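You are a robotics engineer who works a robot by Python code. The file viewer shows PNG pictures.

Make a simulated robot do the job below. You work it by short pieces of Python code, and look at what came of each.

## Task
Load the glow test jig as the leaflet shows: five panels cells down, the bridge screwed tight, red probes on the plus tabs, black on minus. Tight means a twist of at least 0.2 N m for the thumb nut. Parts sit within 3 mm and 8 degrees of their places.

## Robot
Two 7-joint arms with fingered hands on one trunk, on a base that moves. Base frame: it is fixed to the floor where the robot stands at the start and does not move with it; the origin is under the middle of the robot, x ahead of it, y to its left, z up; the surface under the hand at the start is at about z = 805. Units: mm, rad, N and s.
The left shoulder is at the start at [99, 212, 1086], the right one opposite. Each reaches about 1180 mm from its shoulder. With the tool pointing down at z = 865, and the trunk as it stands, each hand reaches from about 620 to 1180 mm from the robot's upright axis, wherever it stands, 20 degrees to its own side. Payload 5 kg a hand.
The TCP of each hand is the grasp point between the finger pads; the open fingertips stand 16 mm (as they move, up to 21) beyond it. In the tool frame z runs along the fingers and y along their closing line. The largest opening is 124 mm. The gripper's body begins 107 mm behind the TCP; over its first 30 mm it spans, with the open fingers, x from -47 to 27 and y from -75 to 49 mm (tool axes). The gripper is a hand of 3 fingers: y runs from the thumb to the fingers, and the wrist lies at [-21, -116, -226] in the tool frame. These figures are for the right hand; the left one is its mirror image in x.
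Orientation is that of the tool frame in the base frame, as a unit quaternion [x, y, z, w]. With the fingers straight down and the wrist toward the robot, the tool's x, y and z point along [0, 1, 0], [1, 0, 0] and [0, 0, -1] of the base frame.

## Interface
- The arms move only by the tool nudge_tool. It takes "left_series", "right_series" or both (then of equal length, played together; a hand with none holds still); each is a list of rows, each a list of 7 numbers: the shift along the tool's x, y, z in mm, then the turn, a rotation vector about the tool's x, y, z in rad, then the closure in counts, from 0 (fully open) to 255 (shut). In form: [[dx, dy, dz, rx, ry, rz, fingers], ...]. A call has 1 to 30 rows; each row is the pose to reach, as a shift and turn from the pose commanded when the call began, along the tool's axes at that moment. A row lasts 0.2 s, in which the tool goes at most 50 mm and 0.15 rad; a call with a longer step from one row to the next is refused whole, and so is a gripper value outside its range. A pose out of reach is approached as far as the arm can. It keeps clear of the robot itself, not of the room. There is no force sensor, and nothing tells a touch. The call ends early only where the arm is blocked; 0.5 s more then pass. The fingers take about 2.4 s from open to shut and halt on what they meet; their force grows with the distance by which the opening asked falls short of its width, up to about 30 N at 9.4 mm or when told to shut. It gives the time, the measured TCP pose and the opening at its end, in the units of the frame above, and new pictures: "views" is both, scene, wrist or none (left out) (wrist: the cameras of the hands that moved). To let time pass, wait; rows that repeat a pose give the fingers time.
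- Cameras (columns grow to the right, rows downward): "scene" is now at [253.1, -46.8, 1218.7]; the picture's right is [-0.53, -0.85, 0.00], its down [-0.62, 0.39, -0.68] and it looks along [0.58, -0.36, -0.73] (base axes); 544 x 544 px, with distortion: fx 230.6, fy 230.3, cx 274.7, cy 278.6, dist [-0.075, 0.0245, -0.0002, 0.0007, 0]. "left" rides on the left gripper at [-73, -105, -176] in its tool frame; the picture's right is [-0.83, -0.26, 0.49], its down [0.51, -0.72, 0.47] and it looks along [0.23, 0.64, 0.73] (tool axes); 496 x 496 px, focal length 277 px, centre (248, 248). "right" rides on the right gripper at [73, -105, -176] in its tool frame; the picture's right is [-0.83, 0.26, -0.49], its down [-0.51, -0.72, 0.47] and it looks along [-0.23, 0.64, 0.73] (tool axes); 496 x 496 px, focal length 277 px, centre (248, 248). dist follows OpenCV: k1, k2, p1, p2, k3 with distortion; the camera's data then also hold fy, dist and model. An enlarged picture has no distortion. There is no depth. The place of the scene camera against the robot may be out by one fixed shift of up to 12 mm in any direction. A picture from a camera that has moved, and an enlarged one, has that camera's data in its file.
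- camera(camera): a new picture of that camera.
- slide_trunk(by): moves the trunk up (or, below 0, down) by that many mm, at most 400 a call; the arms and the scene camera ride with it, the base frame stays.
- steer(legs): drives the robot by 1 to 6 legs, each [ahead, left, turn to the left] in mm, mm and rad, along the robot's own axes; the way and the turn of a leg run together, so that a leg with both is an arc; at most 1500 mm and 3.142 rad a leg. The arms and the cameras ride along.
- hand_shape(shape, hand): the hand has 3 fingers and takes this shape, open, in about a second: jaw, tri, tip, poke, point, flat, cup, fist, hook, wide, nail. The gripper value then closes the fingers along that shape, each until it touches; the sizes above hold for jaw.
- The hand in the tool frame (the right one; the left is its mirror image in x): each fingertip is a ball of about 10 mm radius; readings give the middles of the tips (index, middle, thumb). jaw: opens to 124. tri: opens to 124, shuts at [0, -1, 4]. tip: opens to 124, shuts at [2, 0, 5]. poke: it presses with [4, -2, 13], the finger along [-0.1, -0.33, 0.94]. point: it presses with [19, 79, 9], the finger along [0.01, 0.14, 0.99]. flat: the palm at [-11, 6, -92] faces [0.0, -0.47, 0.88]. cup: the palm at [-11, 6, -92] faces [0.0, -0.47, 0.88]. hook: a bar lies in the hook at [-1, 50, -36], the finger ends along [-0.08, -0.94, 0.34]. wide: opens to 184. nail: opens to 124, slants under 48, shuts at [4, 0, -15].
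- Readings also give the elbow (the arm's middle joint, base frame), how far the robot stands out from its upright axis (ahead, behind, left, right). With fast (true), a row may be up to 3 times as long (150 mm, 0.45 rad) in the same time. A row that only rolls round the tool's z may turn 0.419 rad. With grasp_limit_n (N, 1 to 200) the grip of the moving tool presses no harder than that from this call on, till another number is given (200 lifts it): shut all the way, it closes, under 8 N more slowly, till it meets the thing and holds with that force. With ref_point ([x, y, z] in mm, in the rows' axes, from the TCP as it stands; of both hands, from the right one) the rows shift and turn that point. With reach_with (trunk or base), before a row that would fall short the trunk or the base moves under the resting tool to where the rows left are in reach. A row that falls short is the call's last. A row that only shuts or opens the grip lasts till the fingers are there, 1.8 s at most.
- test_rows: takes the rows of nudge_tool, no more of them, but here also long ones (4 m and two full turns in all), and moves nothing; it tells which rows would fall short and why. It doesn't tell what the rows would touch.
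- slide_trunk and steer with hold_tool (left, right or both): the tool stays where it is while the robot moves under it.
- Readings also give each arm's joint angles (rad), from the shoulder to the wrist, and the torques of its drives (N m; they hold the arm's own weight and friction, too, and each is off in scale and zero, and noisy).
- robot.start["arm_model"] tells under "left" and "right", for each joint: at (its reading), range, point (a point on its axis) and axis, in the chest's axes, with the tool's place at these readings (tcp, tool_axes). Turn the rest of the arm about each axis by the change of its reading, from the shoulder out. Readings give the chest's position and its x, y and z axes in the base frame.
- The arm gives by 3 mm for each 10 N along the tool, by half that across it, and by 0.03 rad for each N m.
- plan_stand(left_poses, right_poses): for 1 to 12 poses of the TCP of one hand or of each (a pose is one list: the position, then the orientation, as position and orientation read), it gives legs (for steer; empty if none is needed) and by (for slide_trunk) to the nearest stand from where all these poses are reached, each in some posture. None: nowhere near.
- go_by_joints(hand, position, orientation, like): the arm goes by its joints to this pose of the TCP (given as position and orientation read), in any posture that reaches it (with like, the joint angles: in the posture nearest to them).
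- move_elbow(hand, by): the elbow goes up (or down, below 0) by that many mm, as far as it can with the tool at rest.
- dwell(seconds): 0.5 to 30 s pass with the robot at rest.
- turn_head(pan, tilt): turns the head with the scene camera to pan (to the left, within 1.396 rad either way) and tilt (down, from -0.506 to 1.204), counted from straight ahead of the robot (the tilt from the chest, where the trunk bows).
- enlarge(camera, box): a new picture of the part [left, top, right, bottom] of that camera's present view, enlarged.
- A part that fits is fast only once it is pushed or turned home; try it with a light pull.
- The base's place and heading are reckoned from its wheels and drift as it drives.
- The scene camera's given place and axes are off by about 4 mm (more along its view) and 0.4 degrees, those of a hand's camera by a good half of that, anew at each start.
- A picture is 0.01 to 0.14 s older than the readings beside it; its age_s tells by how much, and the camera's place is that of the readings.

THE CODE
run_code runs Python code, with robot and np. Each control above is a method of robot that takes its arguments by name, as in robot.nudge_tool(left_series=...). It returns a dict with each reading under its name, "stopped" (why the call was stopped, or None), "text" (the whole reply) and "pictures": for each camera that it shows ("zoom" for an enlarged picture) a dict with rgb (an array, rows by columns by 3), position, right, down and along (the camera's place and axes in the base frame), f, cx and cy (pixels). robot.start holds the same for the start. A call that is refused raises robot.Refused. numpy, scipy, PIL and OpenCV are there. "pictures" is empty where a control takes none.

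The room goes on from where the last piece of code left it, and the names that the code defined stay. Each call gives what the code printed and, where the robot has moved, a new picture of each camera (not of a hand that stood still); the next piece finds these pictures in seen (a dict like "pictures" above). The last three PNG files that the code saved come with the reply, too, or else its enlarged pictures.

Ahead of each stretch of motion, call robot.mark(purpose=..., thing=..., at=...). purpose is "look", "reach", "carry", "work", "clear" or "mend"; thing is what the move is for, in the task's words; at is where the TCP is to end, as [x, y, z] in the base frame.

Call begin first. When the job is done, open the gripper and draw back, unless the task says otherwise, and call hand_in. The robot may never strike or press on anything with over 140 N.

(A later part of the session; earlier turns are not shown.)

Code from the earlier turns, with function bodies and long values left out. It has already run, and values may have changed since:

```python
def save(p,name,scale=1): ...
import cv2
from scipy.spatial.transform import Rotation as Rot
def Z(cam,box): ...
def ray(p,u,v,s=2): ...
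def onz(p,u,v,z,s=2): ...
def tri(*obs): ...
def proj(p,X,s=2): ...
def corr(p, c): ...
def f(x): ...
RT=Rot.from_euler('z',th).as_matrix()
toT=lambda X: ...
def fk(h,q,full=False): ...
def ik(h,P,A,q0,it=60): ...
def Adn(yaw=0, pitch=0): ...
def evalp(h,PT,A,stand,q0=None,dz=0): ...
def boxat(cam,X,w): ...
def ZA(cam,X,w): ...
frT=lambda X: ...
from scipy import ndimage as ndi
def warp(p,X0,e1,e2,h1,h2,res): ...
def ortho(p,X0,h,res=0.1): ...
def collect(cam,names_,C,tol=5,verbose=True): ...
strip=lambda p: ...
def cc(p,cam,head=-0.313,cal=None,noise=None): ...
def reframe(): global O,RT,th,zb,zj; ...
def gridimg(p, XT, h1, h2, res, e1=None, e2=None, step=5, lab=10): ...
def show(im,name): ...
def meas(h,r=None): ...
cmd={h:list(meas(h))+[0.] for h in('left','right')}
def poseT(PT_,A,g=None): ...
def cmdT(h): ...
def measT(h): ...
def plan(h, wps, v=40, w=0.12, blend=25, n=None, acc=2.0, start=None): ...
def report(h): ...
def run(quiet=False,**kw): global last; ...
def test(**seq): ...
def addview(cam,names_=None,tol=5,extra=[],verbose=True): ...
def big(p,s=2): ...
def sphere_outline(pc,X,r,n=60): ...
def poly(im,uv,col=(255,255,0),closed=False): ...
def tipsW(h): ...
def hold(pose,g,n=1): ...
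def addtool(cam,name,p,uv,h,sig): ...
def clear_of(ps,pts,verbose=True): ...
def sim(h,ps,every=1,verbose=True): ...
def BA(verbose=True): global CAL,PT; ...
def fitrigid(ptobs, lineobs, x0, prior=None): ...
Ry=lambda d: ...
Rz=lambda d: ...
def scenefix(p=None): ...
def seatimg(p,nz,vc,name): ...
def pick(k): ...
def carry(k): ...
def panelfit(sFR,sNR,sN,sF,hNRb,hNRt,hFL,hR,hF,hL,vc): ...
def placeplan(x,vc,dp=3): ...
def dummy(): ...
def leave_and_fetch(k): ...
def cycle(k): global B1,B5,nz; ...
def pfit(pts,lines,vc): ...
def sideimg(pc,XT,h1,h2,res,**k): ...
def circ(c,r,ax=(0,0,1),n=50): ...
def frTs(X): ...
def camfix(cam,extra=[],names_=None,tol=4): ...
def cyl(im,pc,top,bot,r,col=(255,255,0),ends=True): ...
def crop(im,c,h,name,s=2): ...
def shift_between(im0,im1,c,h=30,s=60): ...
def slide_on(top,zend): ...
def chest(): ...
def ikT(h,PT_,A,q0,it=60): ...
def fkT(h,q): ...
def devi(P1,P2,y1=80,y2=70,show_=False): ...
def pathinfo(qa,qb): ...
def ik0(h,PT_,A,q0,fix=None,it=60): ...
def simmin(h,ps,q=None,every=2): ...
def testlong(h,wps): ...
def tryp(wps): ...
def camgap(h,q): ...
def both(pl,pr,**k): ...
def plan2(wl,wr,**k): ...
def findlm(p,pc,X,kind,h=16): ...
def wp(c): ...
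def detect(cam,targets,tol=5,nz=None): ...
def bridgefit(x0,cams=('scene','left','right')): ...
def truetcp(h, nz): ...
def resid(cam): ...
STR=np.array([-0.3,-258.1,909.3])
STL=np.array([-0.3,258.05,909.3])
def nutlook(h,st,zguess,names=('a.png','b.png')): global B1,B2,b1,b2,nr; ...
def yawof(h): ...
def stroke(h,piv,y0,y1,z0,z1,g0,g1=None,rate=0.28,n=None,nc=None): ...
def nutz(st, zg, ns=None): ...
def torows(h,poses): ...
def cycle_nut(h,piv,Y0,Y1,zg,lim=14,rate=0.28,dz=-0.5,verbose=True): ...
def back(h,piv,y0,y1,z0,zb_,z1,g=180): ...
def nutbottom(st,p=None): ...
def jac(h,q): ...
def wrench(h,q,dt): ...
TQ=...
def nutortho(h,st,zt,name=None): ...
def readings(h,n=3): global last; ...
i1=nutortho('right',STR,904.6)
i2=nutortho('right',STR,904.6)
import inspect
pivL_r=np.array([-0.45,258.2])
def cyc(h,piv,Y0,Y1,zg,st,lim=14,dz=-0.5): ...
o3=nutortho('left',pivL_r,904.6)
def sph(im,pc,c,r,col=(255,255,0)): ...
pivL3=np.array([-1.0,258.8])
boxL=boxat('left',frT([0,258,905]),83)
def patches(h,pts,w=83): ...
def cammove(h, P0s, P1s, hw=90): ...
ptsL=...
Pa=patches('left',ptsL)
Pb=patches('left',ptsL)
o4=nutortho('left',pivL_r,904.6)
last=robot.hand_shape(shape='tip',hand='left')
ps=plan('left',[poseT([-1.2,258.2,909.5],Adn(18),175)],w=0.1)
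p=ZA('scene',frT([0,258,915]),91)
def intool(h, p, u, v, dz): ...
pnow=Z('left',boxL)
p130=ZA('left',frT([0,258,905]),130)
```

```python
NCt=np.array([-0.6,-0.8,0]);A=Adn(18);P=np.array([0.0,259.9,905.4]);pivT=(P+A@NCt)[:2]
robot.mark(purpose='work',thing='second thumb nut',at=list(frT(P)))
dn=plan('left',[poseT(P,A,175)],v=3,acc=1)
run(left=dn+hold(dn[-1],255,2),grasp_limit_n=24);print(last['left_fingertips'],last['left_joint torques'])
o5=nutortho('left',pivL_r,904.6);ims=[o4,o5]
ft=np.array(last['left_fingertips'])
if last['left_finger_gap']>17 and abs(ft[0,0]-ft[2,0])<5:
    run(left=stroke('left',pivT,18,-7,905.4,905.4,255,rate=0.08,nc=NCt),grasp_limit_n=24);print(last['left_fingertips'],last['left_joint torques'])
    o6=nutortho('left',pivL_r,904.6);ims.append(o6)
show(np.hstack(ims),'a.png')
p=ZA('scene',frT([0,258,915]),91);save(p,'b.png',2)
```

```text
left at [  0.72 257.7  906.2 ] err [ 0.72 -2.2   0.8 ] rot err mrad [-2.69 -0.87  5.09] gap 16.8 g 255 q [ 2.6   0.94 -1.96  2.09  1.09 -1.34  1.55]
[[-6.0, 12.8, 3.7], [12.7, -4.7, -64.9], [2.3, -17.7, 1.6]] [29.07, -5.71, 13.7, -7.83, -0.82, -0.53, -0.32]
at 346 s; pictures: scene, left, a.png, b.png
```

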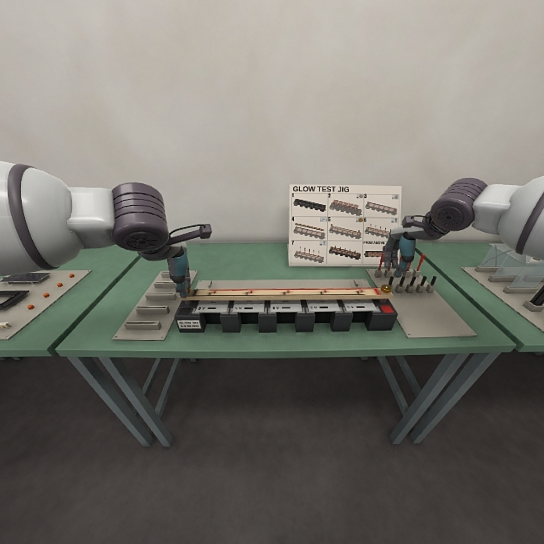

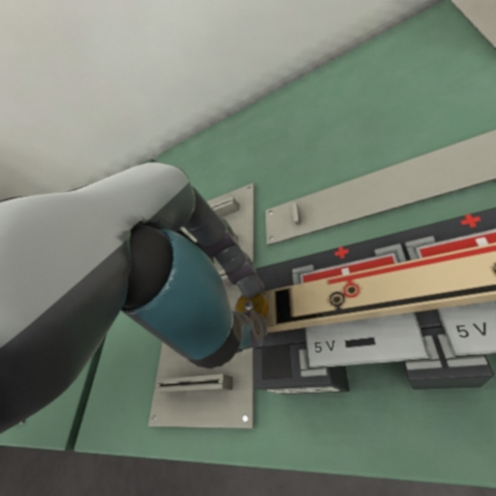

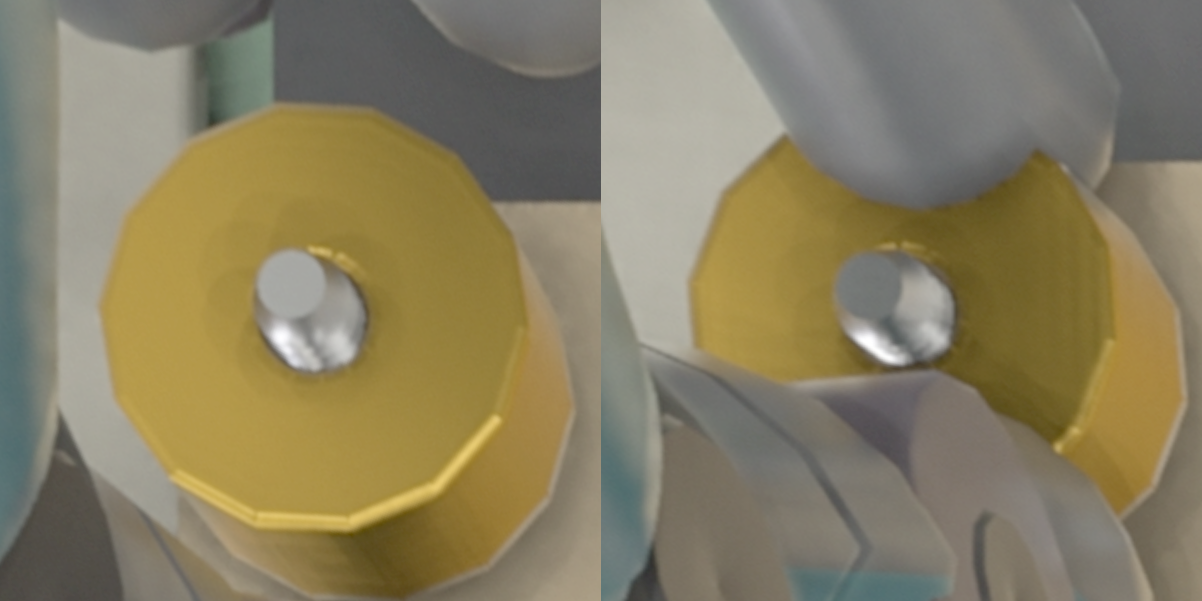

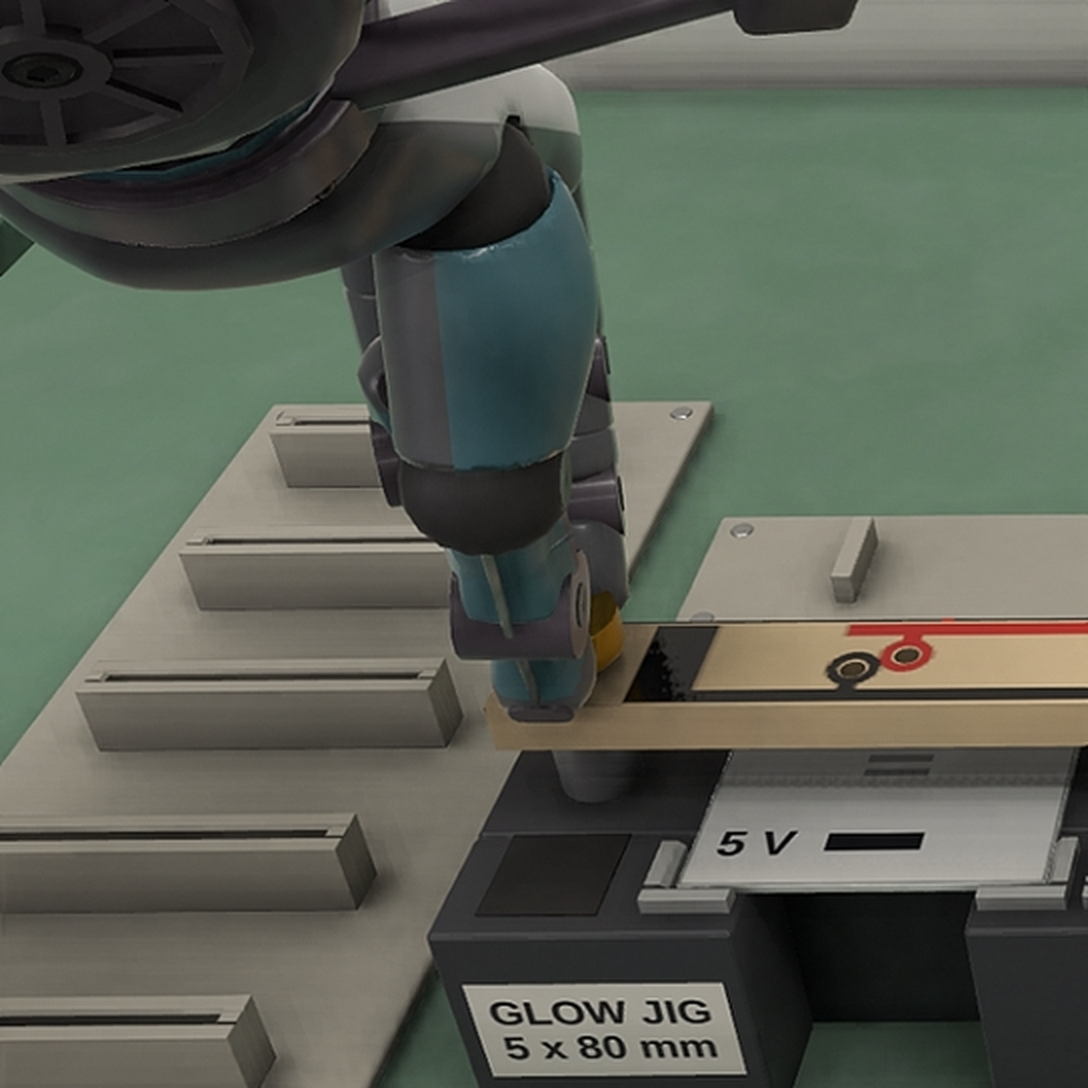

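```python
run(left=stroke('left',pivT,18,-7,905.4,905.4,255,rate=0.08,nc=NCt),grasp_limit_n=24);print(last['left_fingertips'],last['left_joint torques'])
o6=nutortho('left',pivL_r,904.6);show(np.hstack([o4,o5,o6]),'a.png')
p=ZA('scene',frT([0,258,915]),91);save(p,'b.png',2)
```

```text
left at [ -0.15 259.42 907.5 ] err [-0.44 -0.16  2.1 ] rot err mrad [ 4.62 -3.83  7.03] gap 10.7 g 255 q [ 2.62  1.03 -1.98  2.08  1.18 -1.06  1.06]
[[-3.3, 12.7, 5.0], [12.5, -1.7, -70.2], [-2.6, -18.2, 2.3]] [29.75, -8.93, 18.33, -5.34, -0.43, 1.26, -0.12]
at 348 s; pictures: scene, left, a.png, b.png
```

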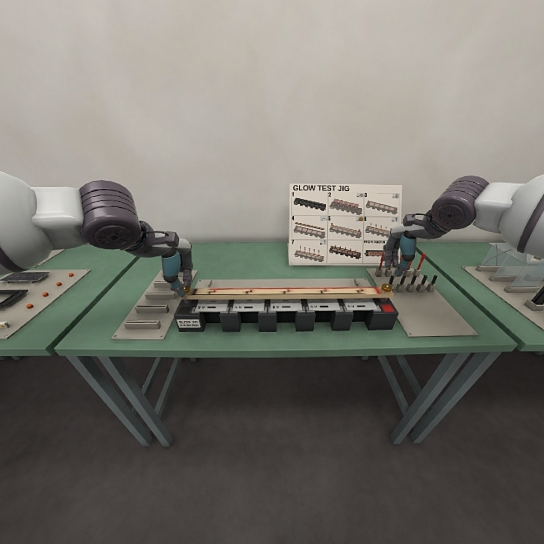

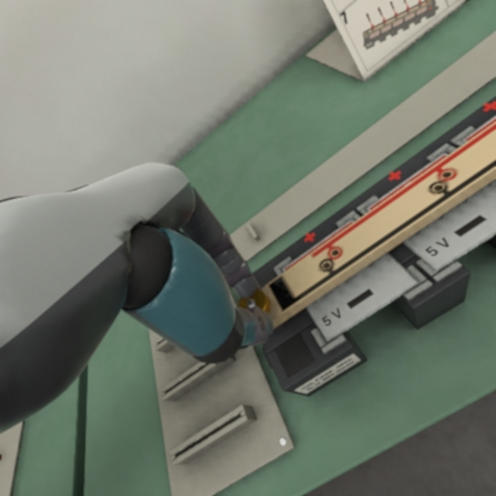

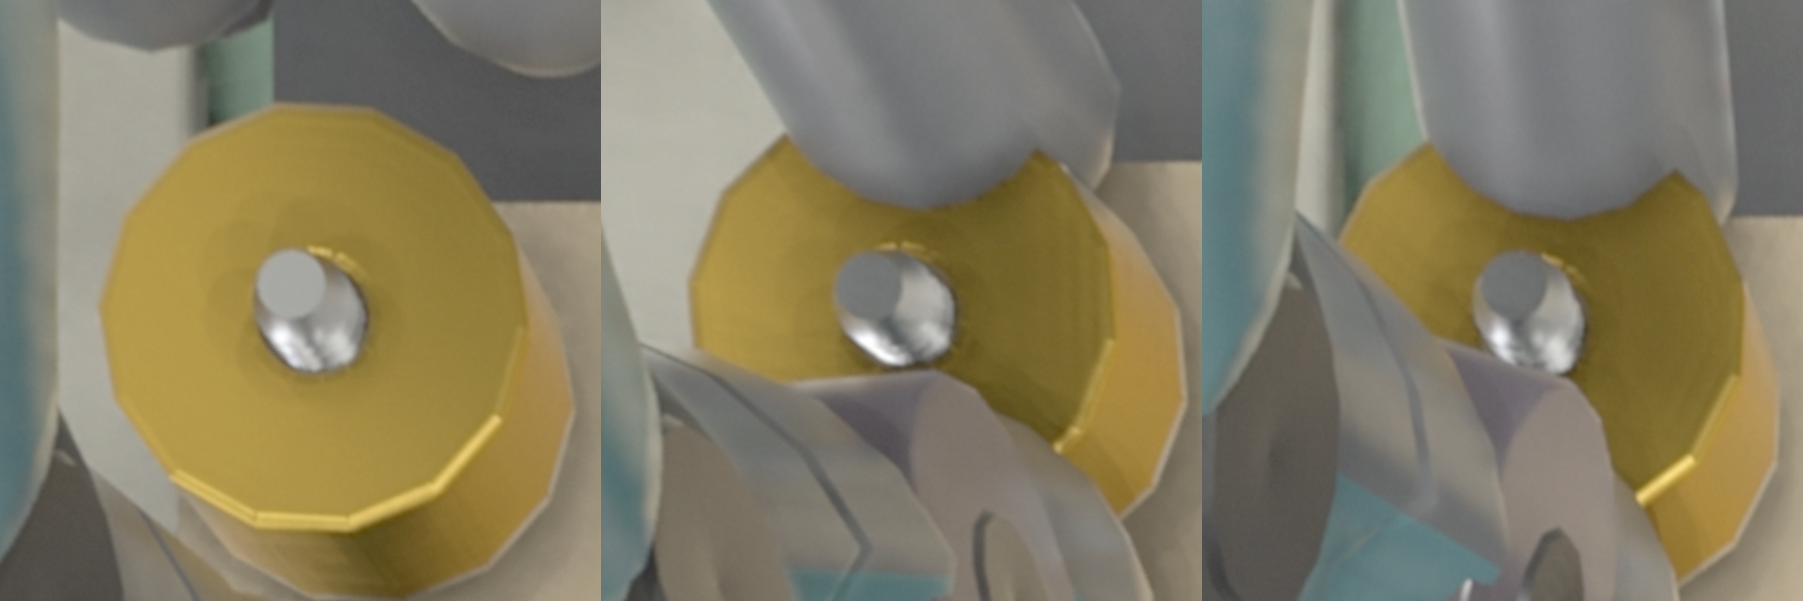

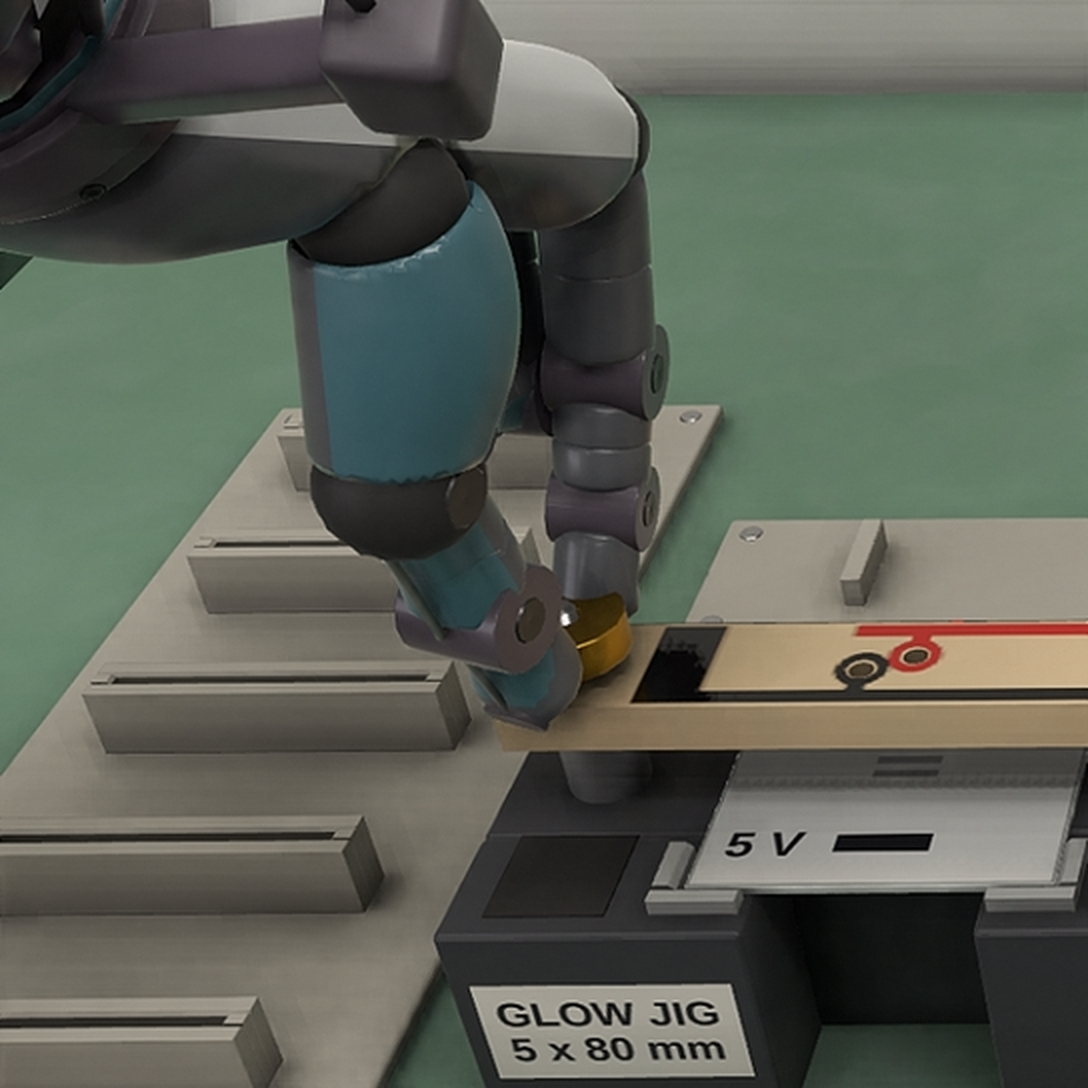

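```python
run(left=stroke('left',pivT,-7,-25,905.4,905.4,255,rate=0.08,nc=NCt),grasp_limit_n=24);print(last['left_fingertips'],last['left_joint torques'])
o7=nutortho('left',pivL_r,904.6);show(np.hstack([o5,o6,o7]),'a.png')
p=ZA('scene',frT([0,258,915]),91);save(p,'b.png',2)
```

```text
left at [  0.4  258.02 908.6 ] err [ 0.   -1.27  3.2 ] rot err mrad [-3.18 -5.46  0.58] gap 10.6 g 255 q [ 2.62  1.07 -1.97  2.02  1.37 -0.9   0.61]
[[-5.0, 11.6, 5.5], [12.5, -1.7, -70.2], [1.5, -16.8, 2.8]] [27.86, -7.3, 16.05, -6.28, -0.1, 0.73, -0.31]
at 350 s; pictures: scene, left, a.png, b.png
```

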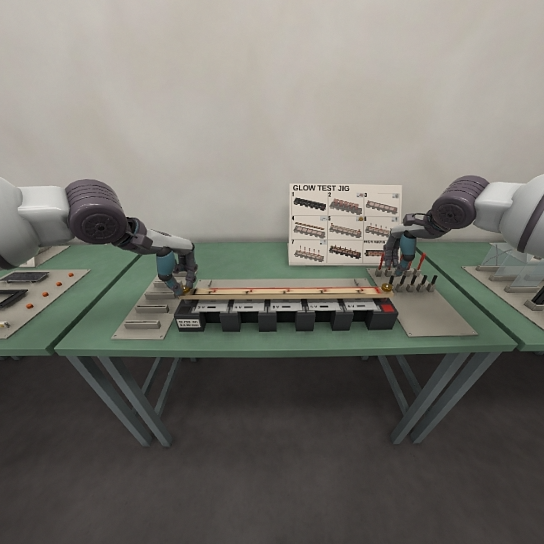

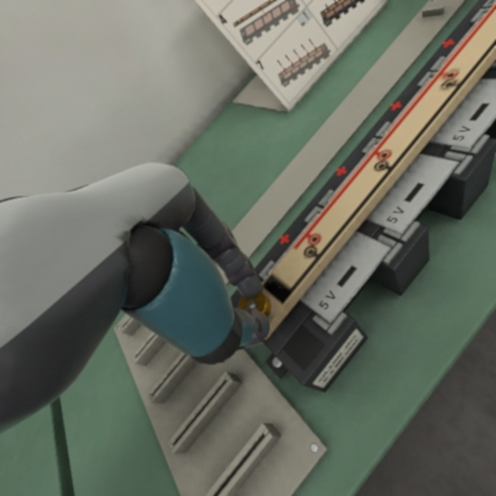

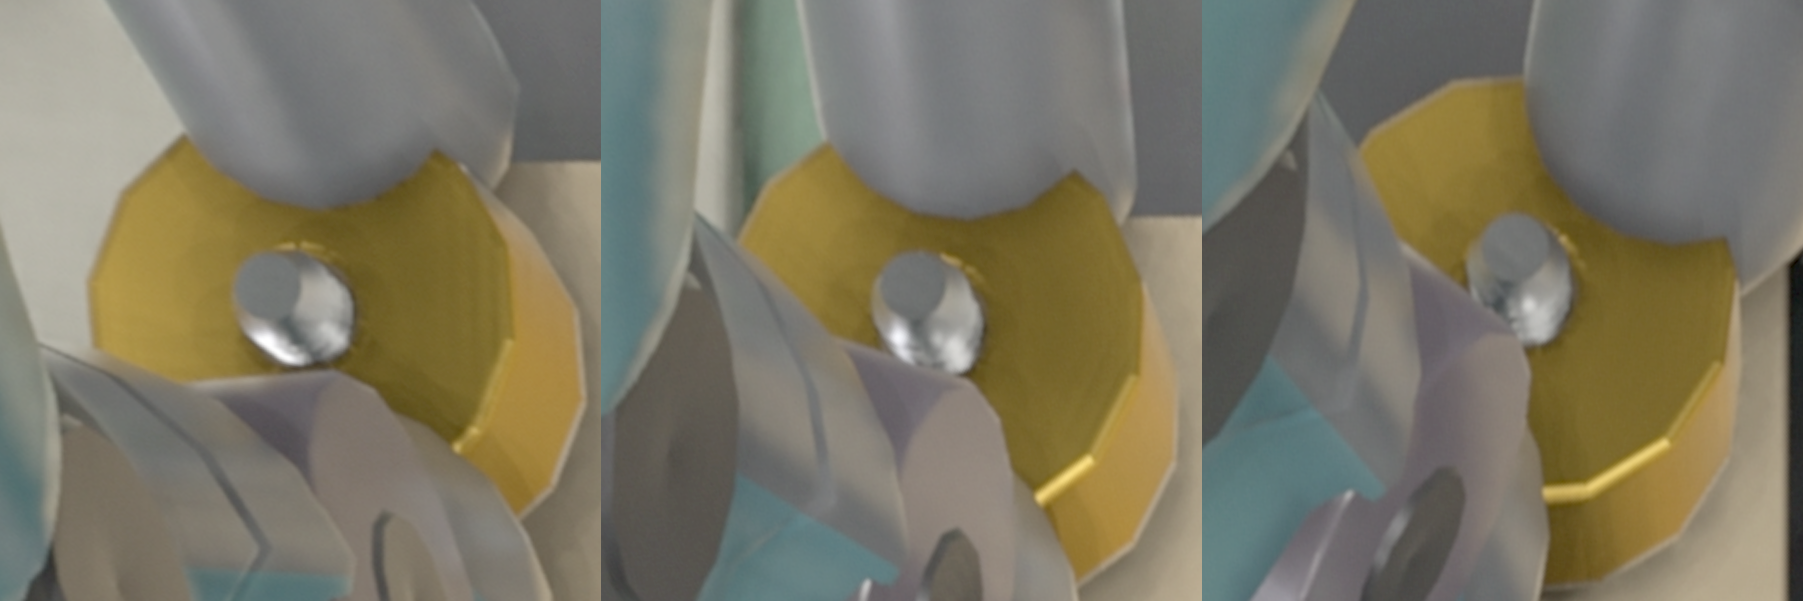

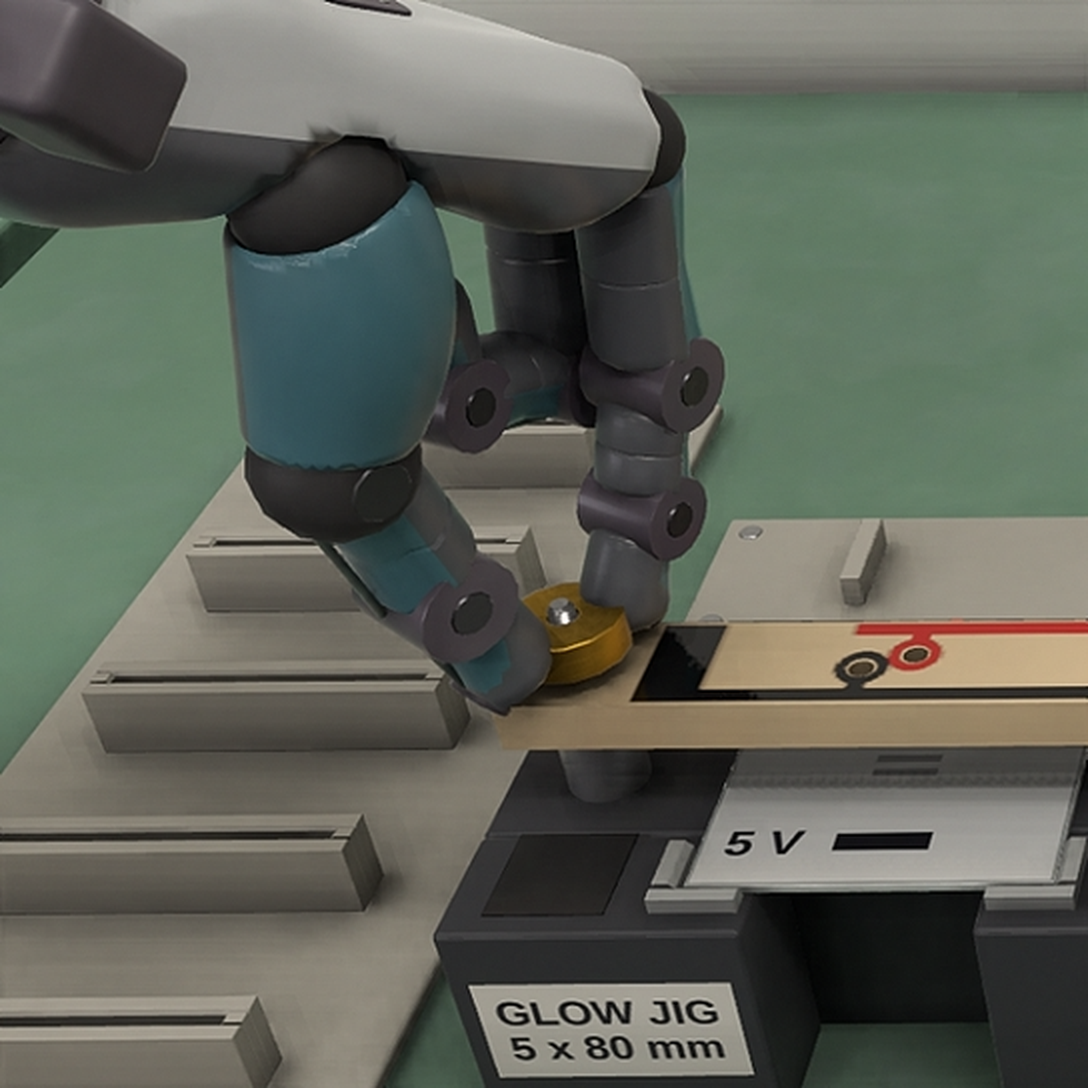

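```python
pts2=[(312,246,891.4),(381,160,891.4),(450,80,891.4),(305,65,830),(314,448,804),(335,370,845),(330,300,862),(397,215,862),(342,171,859),(215,400,815)]
Pa=patches('left',pts2)
run(left=hold(cmd['left'],175,1),grasp_limit_n=24);print(last['left_fingertips'],last['left_joint torques'])
Pb=patches('left',pts2);cammove('left',Pa,Pb)
o8=nutortho('left',pivL_r,904.6);show(np.hstack([o4,o8]),'a.png')
```

```text
left at [  1.36 258.32 905.5 ] err [ 0.95 -0.97  0.1 ] rot err mrad [-1.5  -1.32  0.58] gap 40.1 g 175 q [ 2.61  1.07 -1.97  2.02  1.37 -0.9   0.61]
[[-1.2, 30.4, 4.8], [12.5, -4.2, -56.7], [0.2, -30.2, 3.4]] [30.6, -8.78, 17.76, -7.78, -0.77, 1.14, -0.11]
10 patches; shift [ 2.27  0.33 -7.07] turn mrad [-14.43  15.62 -10.05] sd [0.22 0.3  0.13] res px 28.43
at 351 s; pictures: scene, left, a.png
```

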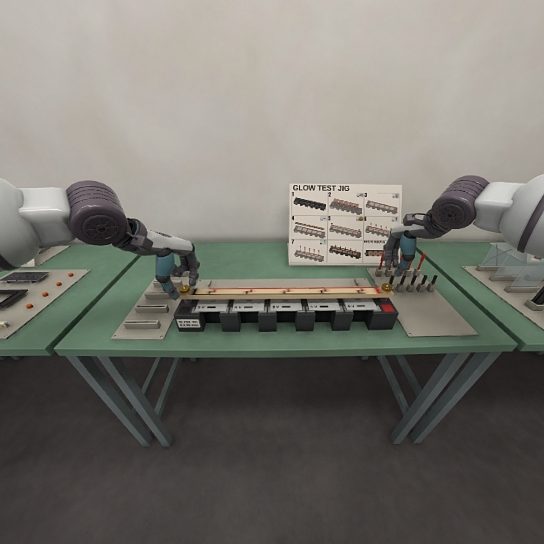

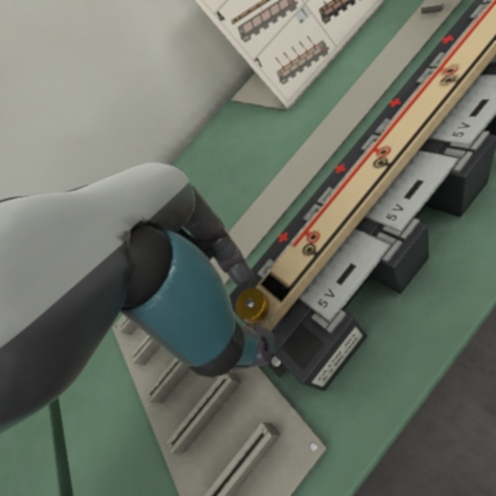

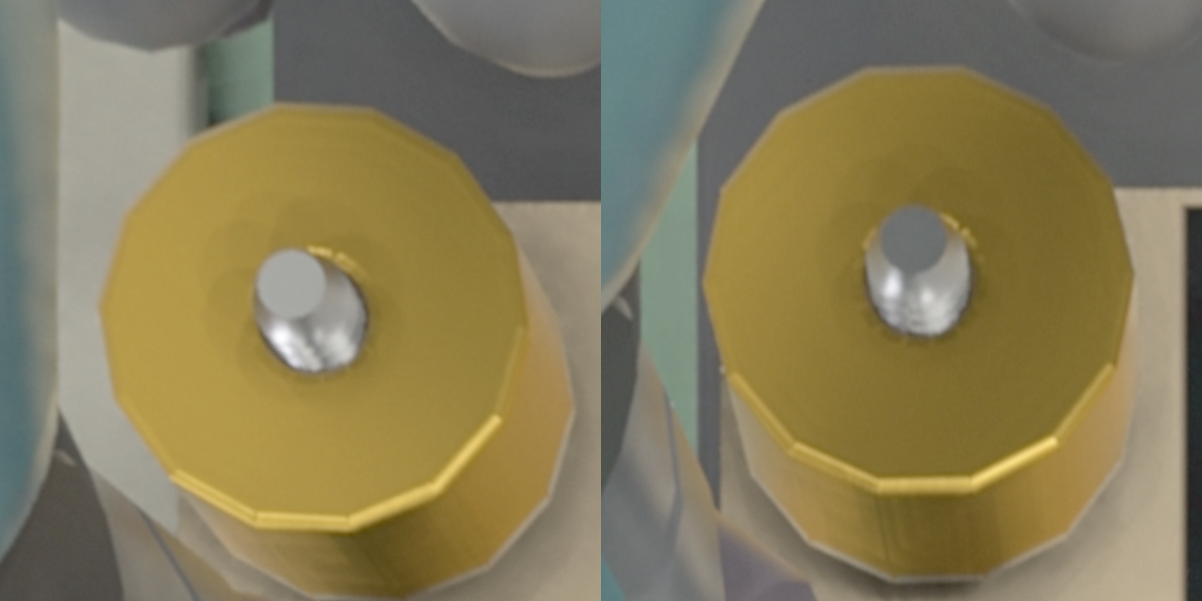

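```python
src=inspect.getsource(cammove).replace("    M=np.vstack(rows);s=np.linalg.lstsq(M,np.array(rhs),rcond=None)[0];sd","""    while True:
        M=np.vstack(rows);s=np.linalg.lstsq(M,np.array(rhs),rcond=None)[0];e=np.linalg.norm((M@s-rhs).reshape(-1,2),axis=1)
        if e.max()<1.5 or len(rows)<=5: break
        k=int(e.argmax());rows.pop(k);del rhs[2*k:2*k+2]
    sd""")
exec(src);cammove('left',Pa,Pb)
```

```text
9 patches; shift [-0.05  0.28 -2.9 ] turn mrad [ 3.15  2.8  -2.43] sd [0.29 0.34 0.14] res px 0.74
at 351 s; pictures: none, as the robot has not moved
```

```python
def strokep(piv,y0,y1,z,g,pitch,rate=0.08,nc=np.array([0.3,0.3,4.0])):
    n=int(np.ceil(abs(np.radians(y1-y0))/rate+1));out=[]
    for k in (np.arange(1,n+1)/n):
        k=0.5*k+0.5*k*k*(3-2*k);A=Adn(y0+(y1-y0)*k,pitch);P=np.array([piv[0],piv[1],0])-A@nc;P[2]=z;out.append(poseT(P,A,g))
    return out
pivU=np.array([-0.6,258.9]);g0=strokep(pivU,13,12,907.4,180,5)[-1]
robot.mark(purpose='reach',thing='second thumb nut',at=list(g0[0]))
run(left=plan('left',[(g0[0]+[0,0,4],g0[1],120)],w=0.14),grasp_limit_n=27,quiet=True)
last=robot.hand_shape(shape='tri',hand='left');cmd['left'][2]=0
run(left=plan('left',[(g0[0],g0[1],180)]),grasp_limit_n=27);print(last['left_fingertips'])
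pn=ZA('left',frT([0,258,905]),83);save(pn,'a.png',2)
o9=nutortho('left',pivL_r,904.6)
```

```text
left at [ -0.27 257.17 906.1 ] err [ 0.9 -1.3 -1.3] rot err mrad [-0.97 -0.83 -4.93] gap 35.2 g 180 q [ 2.59  0.99 -1.96  2.15  0.98 -1.28  1.49]
[[-12.1, 28.7, 5.1], [11.3, 27.9, 4.1], [0.1, -29.8, 4.0]]
at 365 s; pictures: scene, left, a.png
```

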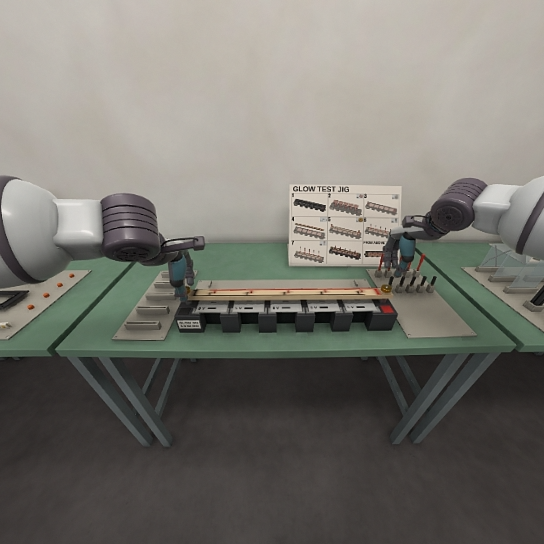

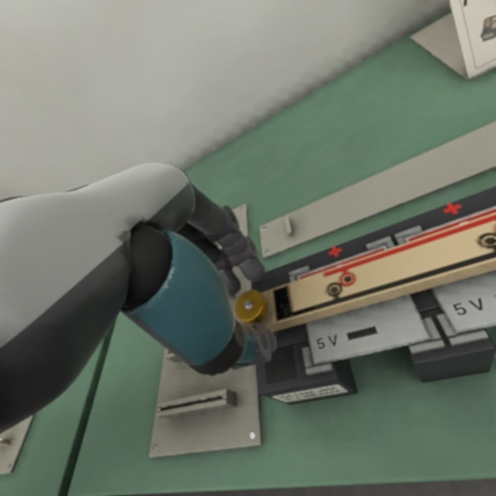

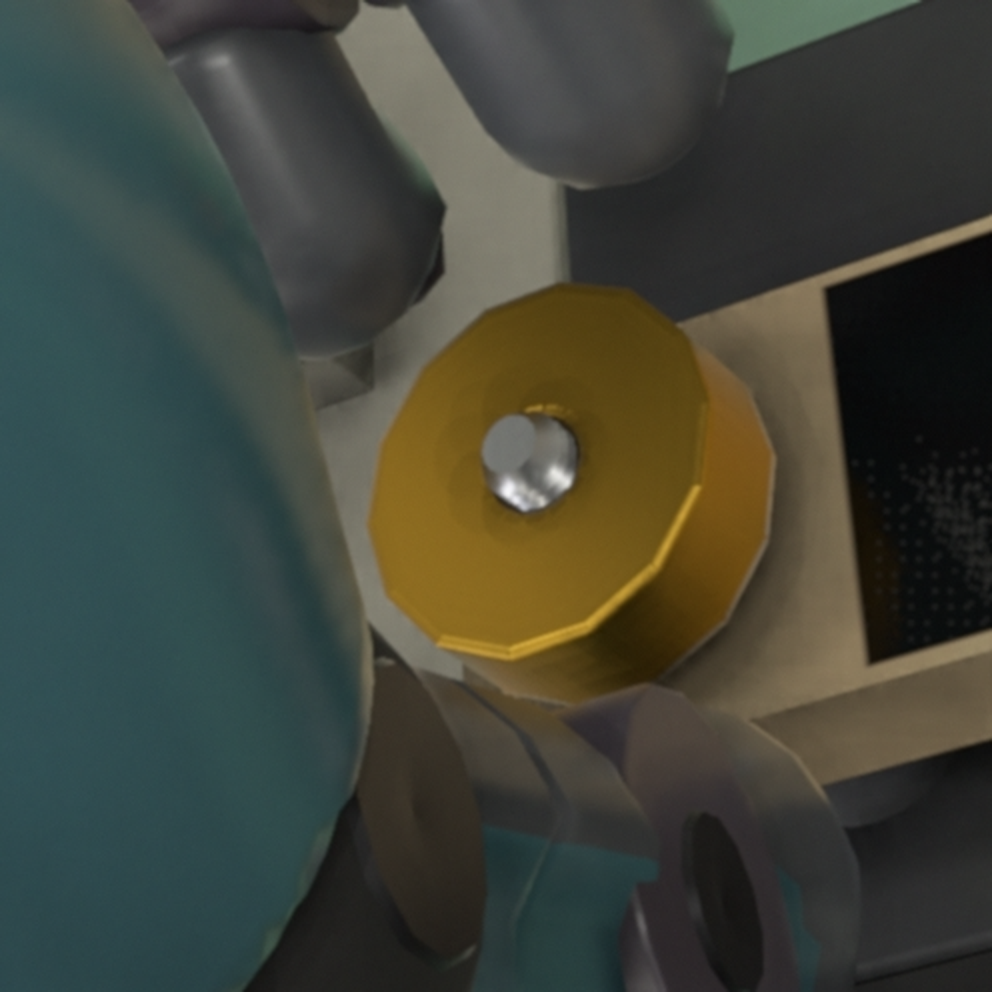

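```python
print(intool('left',pn,533,463,2.7))
pts3=[(341,283,891.4),(480,240,891.4),(450,208,859),(470,60,810),(288,226,812),(252,435,804),(210,402,815),(330,343,862),(465,308,862),(336,252,859),(315,392,845)]
Pa=patches('left',pts3)
robot.mark(purpose='work',thing='second thumb nut',at=list(g0[0]))
run(left=hold(cmd['left'],255,2),grasp_limit_n=27);print(last['left_fingertips'],last['left_joint torques'])
Pb=patches('left',pts3);cammove('left',Pa,Pb)
o10=nutortho('left',pivL_r,904.6);show(np.hstack([o9,o10]),'a.png')
```

```text
[0.65 0.41 2.7 ]
left at [ -0.31 256.95 905.8 ] err [ 0.86 -1.52 -1.6 ] rot err mrad [-2.58  0.2  -7.82] gap 15.1 g 255 q [ 2.59  0.99 -1.96  2.15  0.98 -1.28  1.49]
[[-13.1, 13.4, 5.0], [13.4, 13.0, 3.8], [-0.1, -21.2, 3.0]] [32.23, -5.86, 17.49, -6.42, -1.43, 0.19, -0.05]
11 patches; shift [ 0.06 -0.09 -0.21] turn mrad [-0.15  0.8  -0.48] sd [0.21 0.22 0.1 ] res px 0.65
at 367 s; pictures: scene, left, a.png
```

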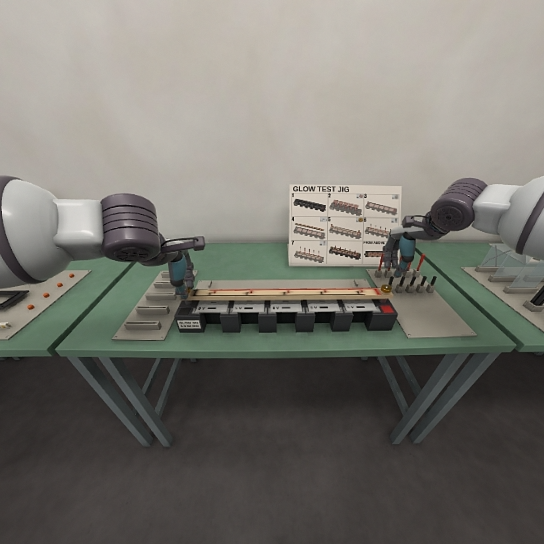

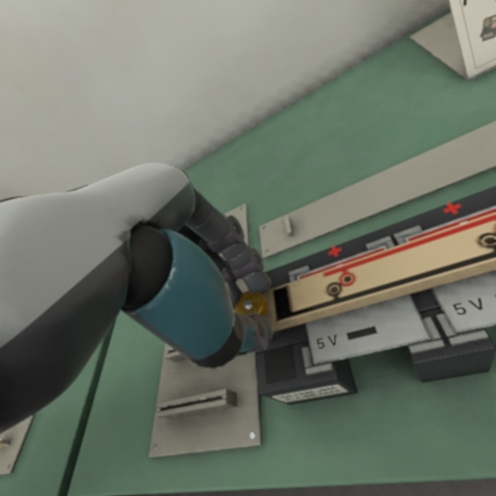

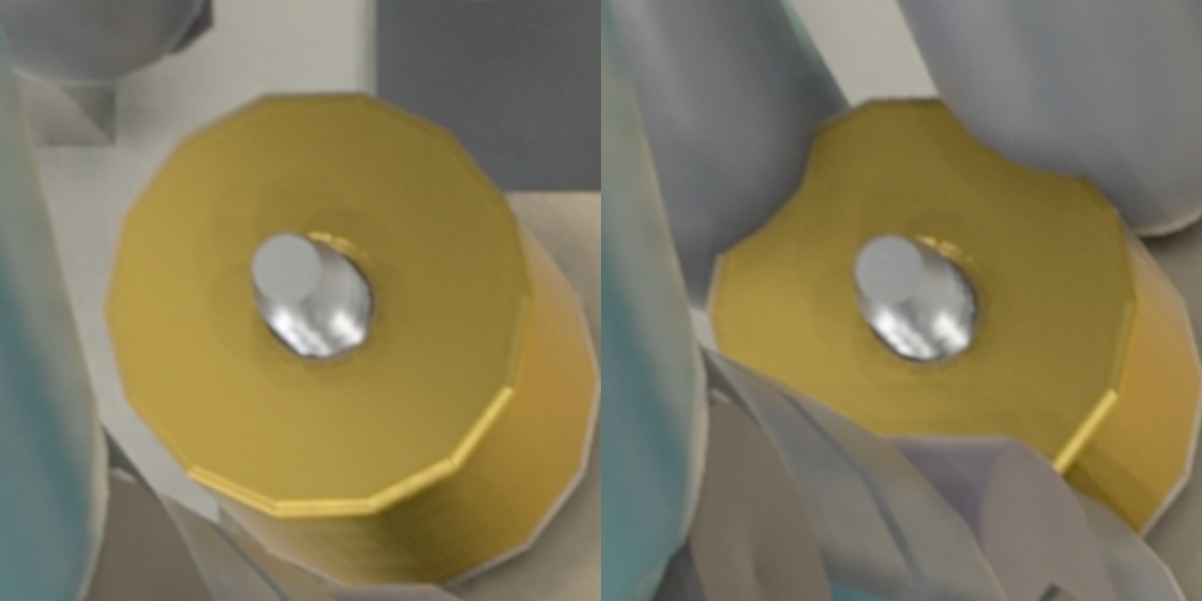

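```python
run(left=strokep(pivU,12,-10,907.4,255,5,rate=0.09),grasp_limit_n=27);print(last['left_fingertips'],last['left_joint torques'])
o11=nutortho('left',pivL_r,904.6);show(np.hstack([o9,o10,o11]),'a.png')
```

```text
left at [  0.05 257.49 906.8 ] err [ 1.34 -1.23 -0.6 ] rot err mrad [ 0.89 -2.79  8.36] gap 12.1 g 255 q [ 2.63  1.08 -2.    2.13  1.08 -0.99  1.07]
[[-14.3, 14.8, 5.4], [12.5, 9.4, 4.0], [-5.7, -20.1, 2.0]] [27.48, -9.15, 17.16, -4.06, -0.37, 1.92, -0.24]
at 368 s; pictures: scene, left, a.png
```

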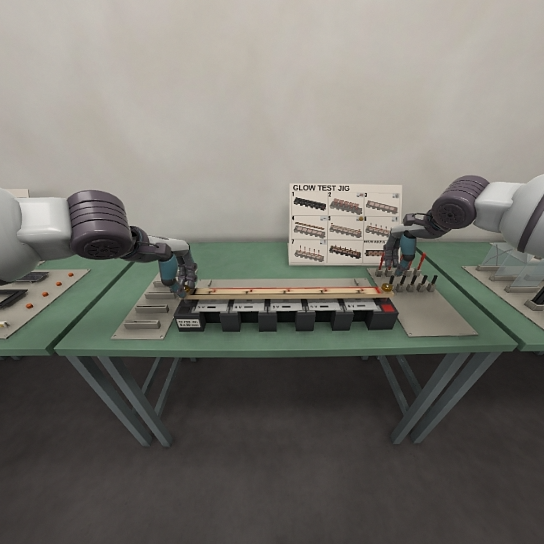

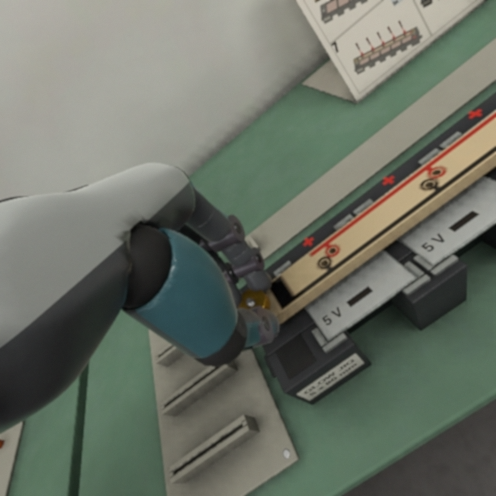

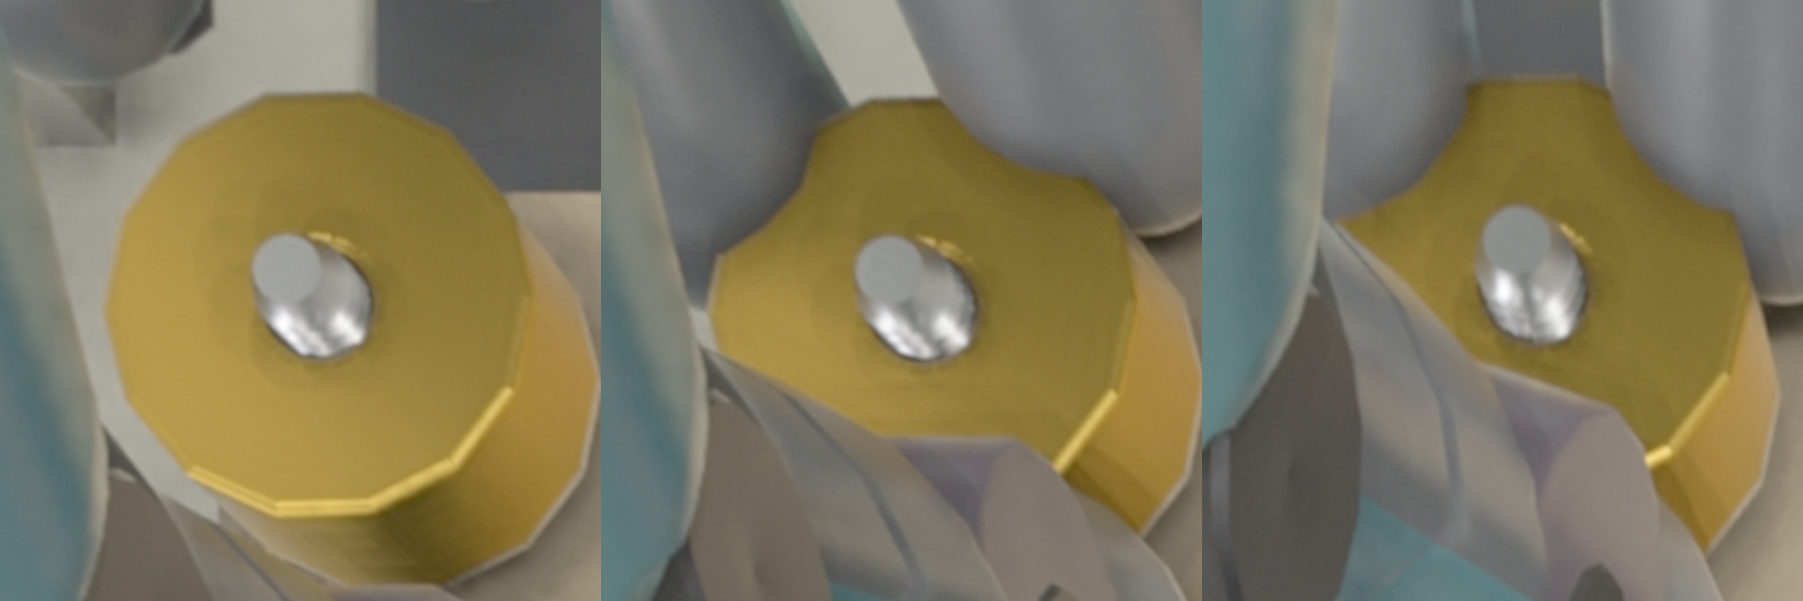

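```python
pts4=[(329,257,891.4),(433,178,891.4),(389,180,859),(388,50,830),(356,95,800),(286,454,804),(235,435,815),(333,317,862),(433,243,862),(309,241,859),(335,378,845),(470,115,859)]
Pa=patches('left',pts4)
robot.mark(purpose='clear',thing='second thumb nut',at=list(cmd['left'][0]))
run(left=hold(cmd['left'],175,1),grasp_limit_n=27);print(last['left_fingertips'],last['left_joint torques'])
Pb=patches('left',pts4);s=cammove('left',Pa,Pb);print('twist N m',-s[5]/0.03)
o12=nutortho('left',pivL_r,904.6);show(np.hstack([o9,o11,o12]),'a.png')
```

```text
left at [ -1.49 258.04 908.2 ] err [-0.2  -0.67  0.8 ] rot err mrad [ 1.45 -5.7  -0.52] gap 38.5 g 175 q [ 2.63  1.08 -2.    2.13  1.08 -0.98  1.06]
[[-12.0, 28.7, 5.2], [12.2, 29.9, 4.7], [-0.3, -31.7, 3.8]] [29.46, -7.17, 18.27, -7.41, -1.07, 0.67, -0.28]
12 patches; shift [-0.72 -1.21  0.67] turn mrad [ 0.32 -1.29 -8.48] sd [0.21 0.25 0.1 ] res px 0.72
twist N m 0.2825346637625068
at 370 s; pictures: scene, left, a.png
```

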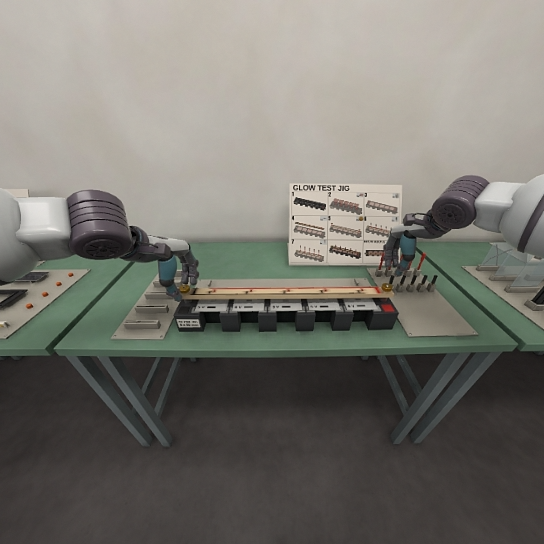

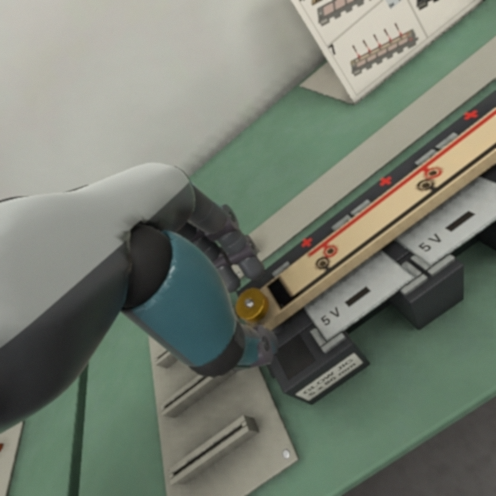

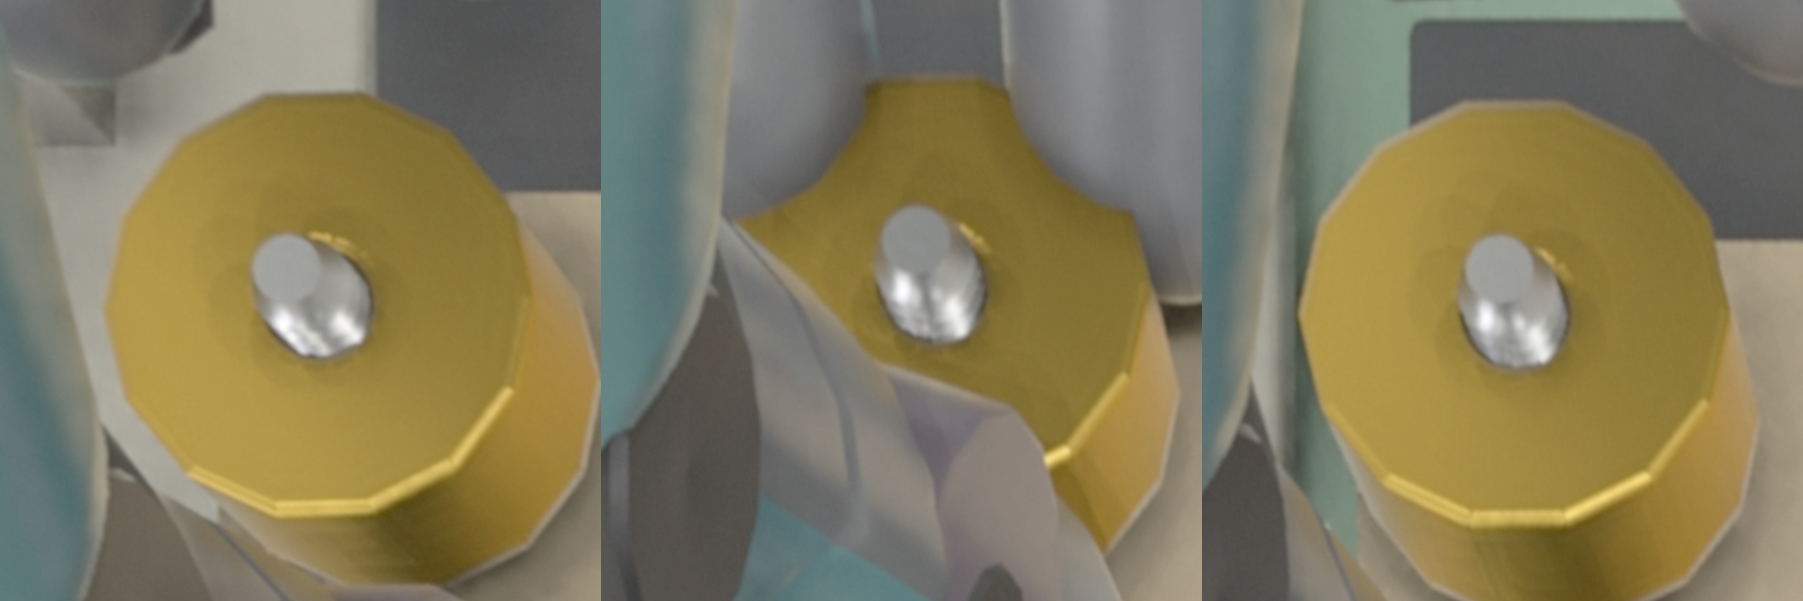

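```python
ks=list(globals().keys());i0=ks.index('nutortho')
for k in ks[i0-12:ks.index('NCR')]:
    v=globals()[k]
    if isinstance(v,np.ndarray): print(k,v.shape,v.round(2).tolist() if v.size<30 else '')
    elif isinstance(v,dict): print(k,'dict',list(v.keys())[:6])
    elif isinstance(v,list): print(k,'list',len(v),type(v[0]) if v else '')
    else: print(k,type(v).__name__, v if isinstance(v,(int,float)) else '')
```

```text
stroke function 
pivR (3,) [-0.1, -258.0, 0.0]
nutz function 
back function 
Y0 int 165
Y1 int -85
cycle_nut function 
nutbottom function 
jac function 
wrench function 
TQ (6, 7) 
t list 3 <class 'float'>
nutortho function 
readings function 
i0 int 276
i1 (601, 601, 3) 
T1_ (2, 7) [[28.12, -5.8, 15.9, -7.15, -0.93, 1.64, 0.3], [28.84, -7.01, 16.14, -7.01, -0.81, 1.5, 0.1]]
E1_ (2, 3) [[-1.05, -4.35, -3.28], [-1.05, -4.34, -4.34]]
T0_ (1, 7) [[29.62, 1.95, 12.87, -7.68, -1.64, -1.9, -0.35]]
E0_ (1, 3) [[-8.84, -4.69, -3.88]]
i2 (601, 601, 3) 
nB (3,) [158.49, -379.03, 818.25]
inspect module 
s_ tuple 
r_ tuple 
ncB (3,) [-0.6, -1.5, 0.0]
wps list 5 <class 'tuple'>
pivL_r (2,) [-0.45, 258.2]
ncur (3,) [-1.28, 1.72, 0.0]
wl list 23 <class 'tuple'>
at 370 s; pictures: none, as the robot has not moved
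```

```python
inow=nutortho('right',STR,904.6);show(np.hstack([i1,i2,inow]),'a.png');print(TQ)
```

```text
[[40.71 -7.34 16.77 -4.43 -1.05  0.25  0.09]
 [40.7  -6.91 15.75 -4.04 -0.84 -0.3   0.01]
 [40.85 -6.17 15.7  -4.55 -1.38  0.68  0.14]
 [41.04 -8.05 16.32 -3.32 -0.59  0.39  0.09]
 [42.99 -7.17 16.03 -6.08 -2.37  0.57  0.39]
 [37.42 -4.61 11.92 -1.91  0.98 -1.38 -0.14]]
at 370 s; pictures: a.png
```

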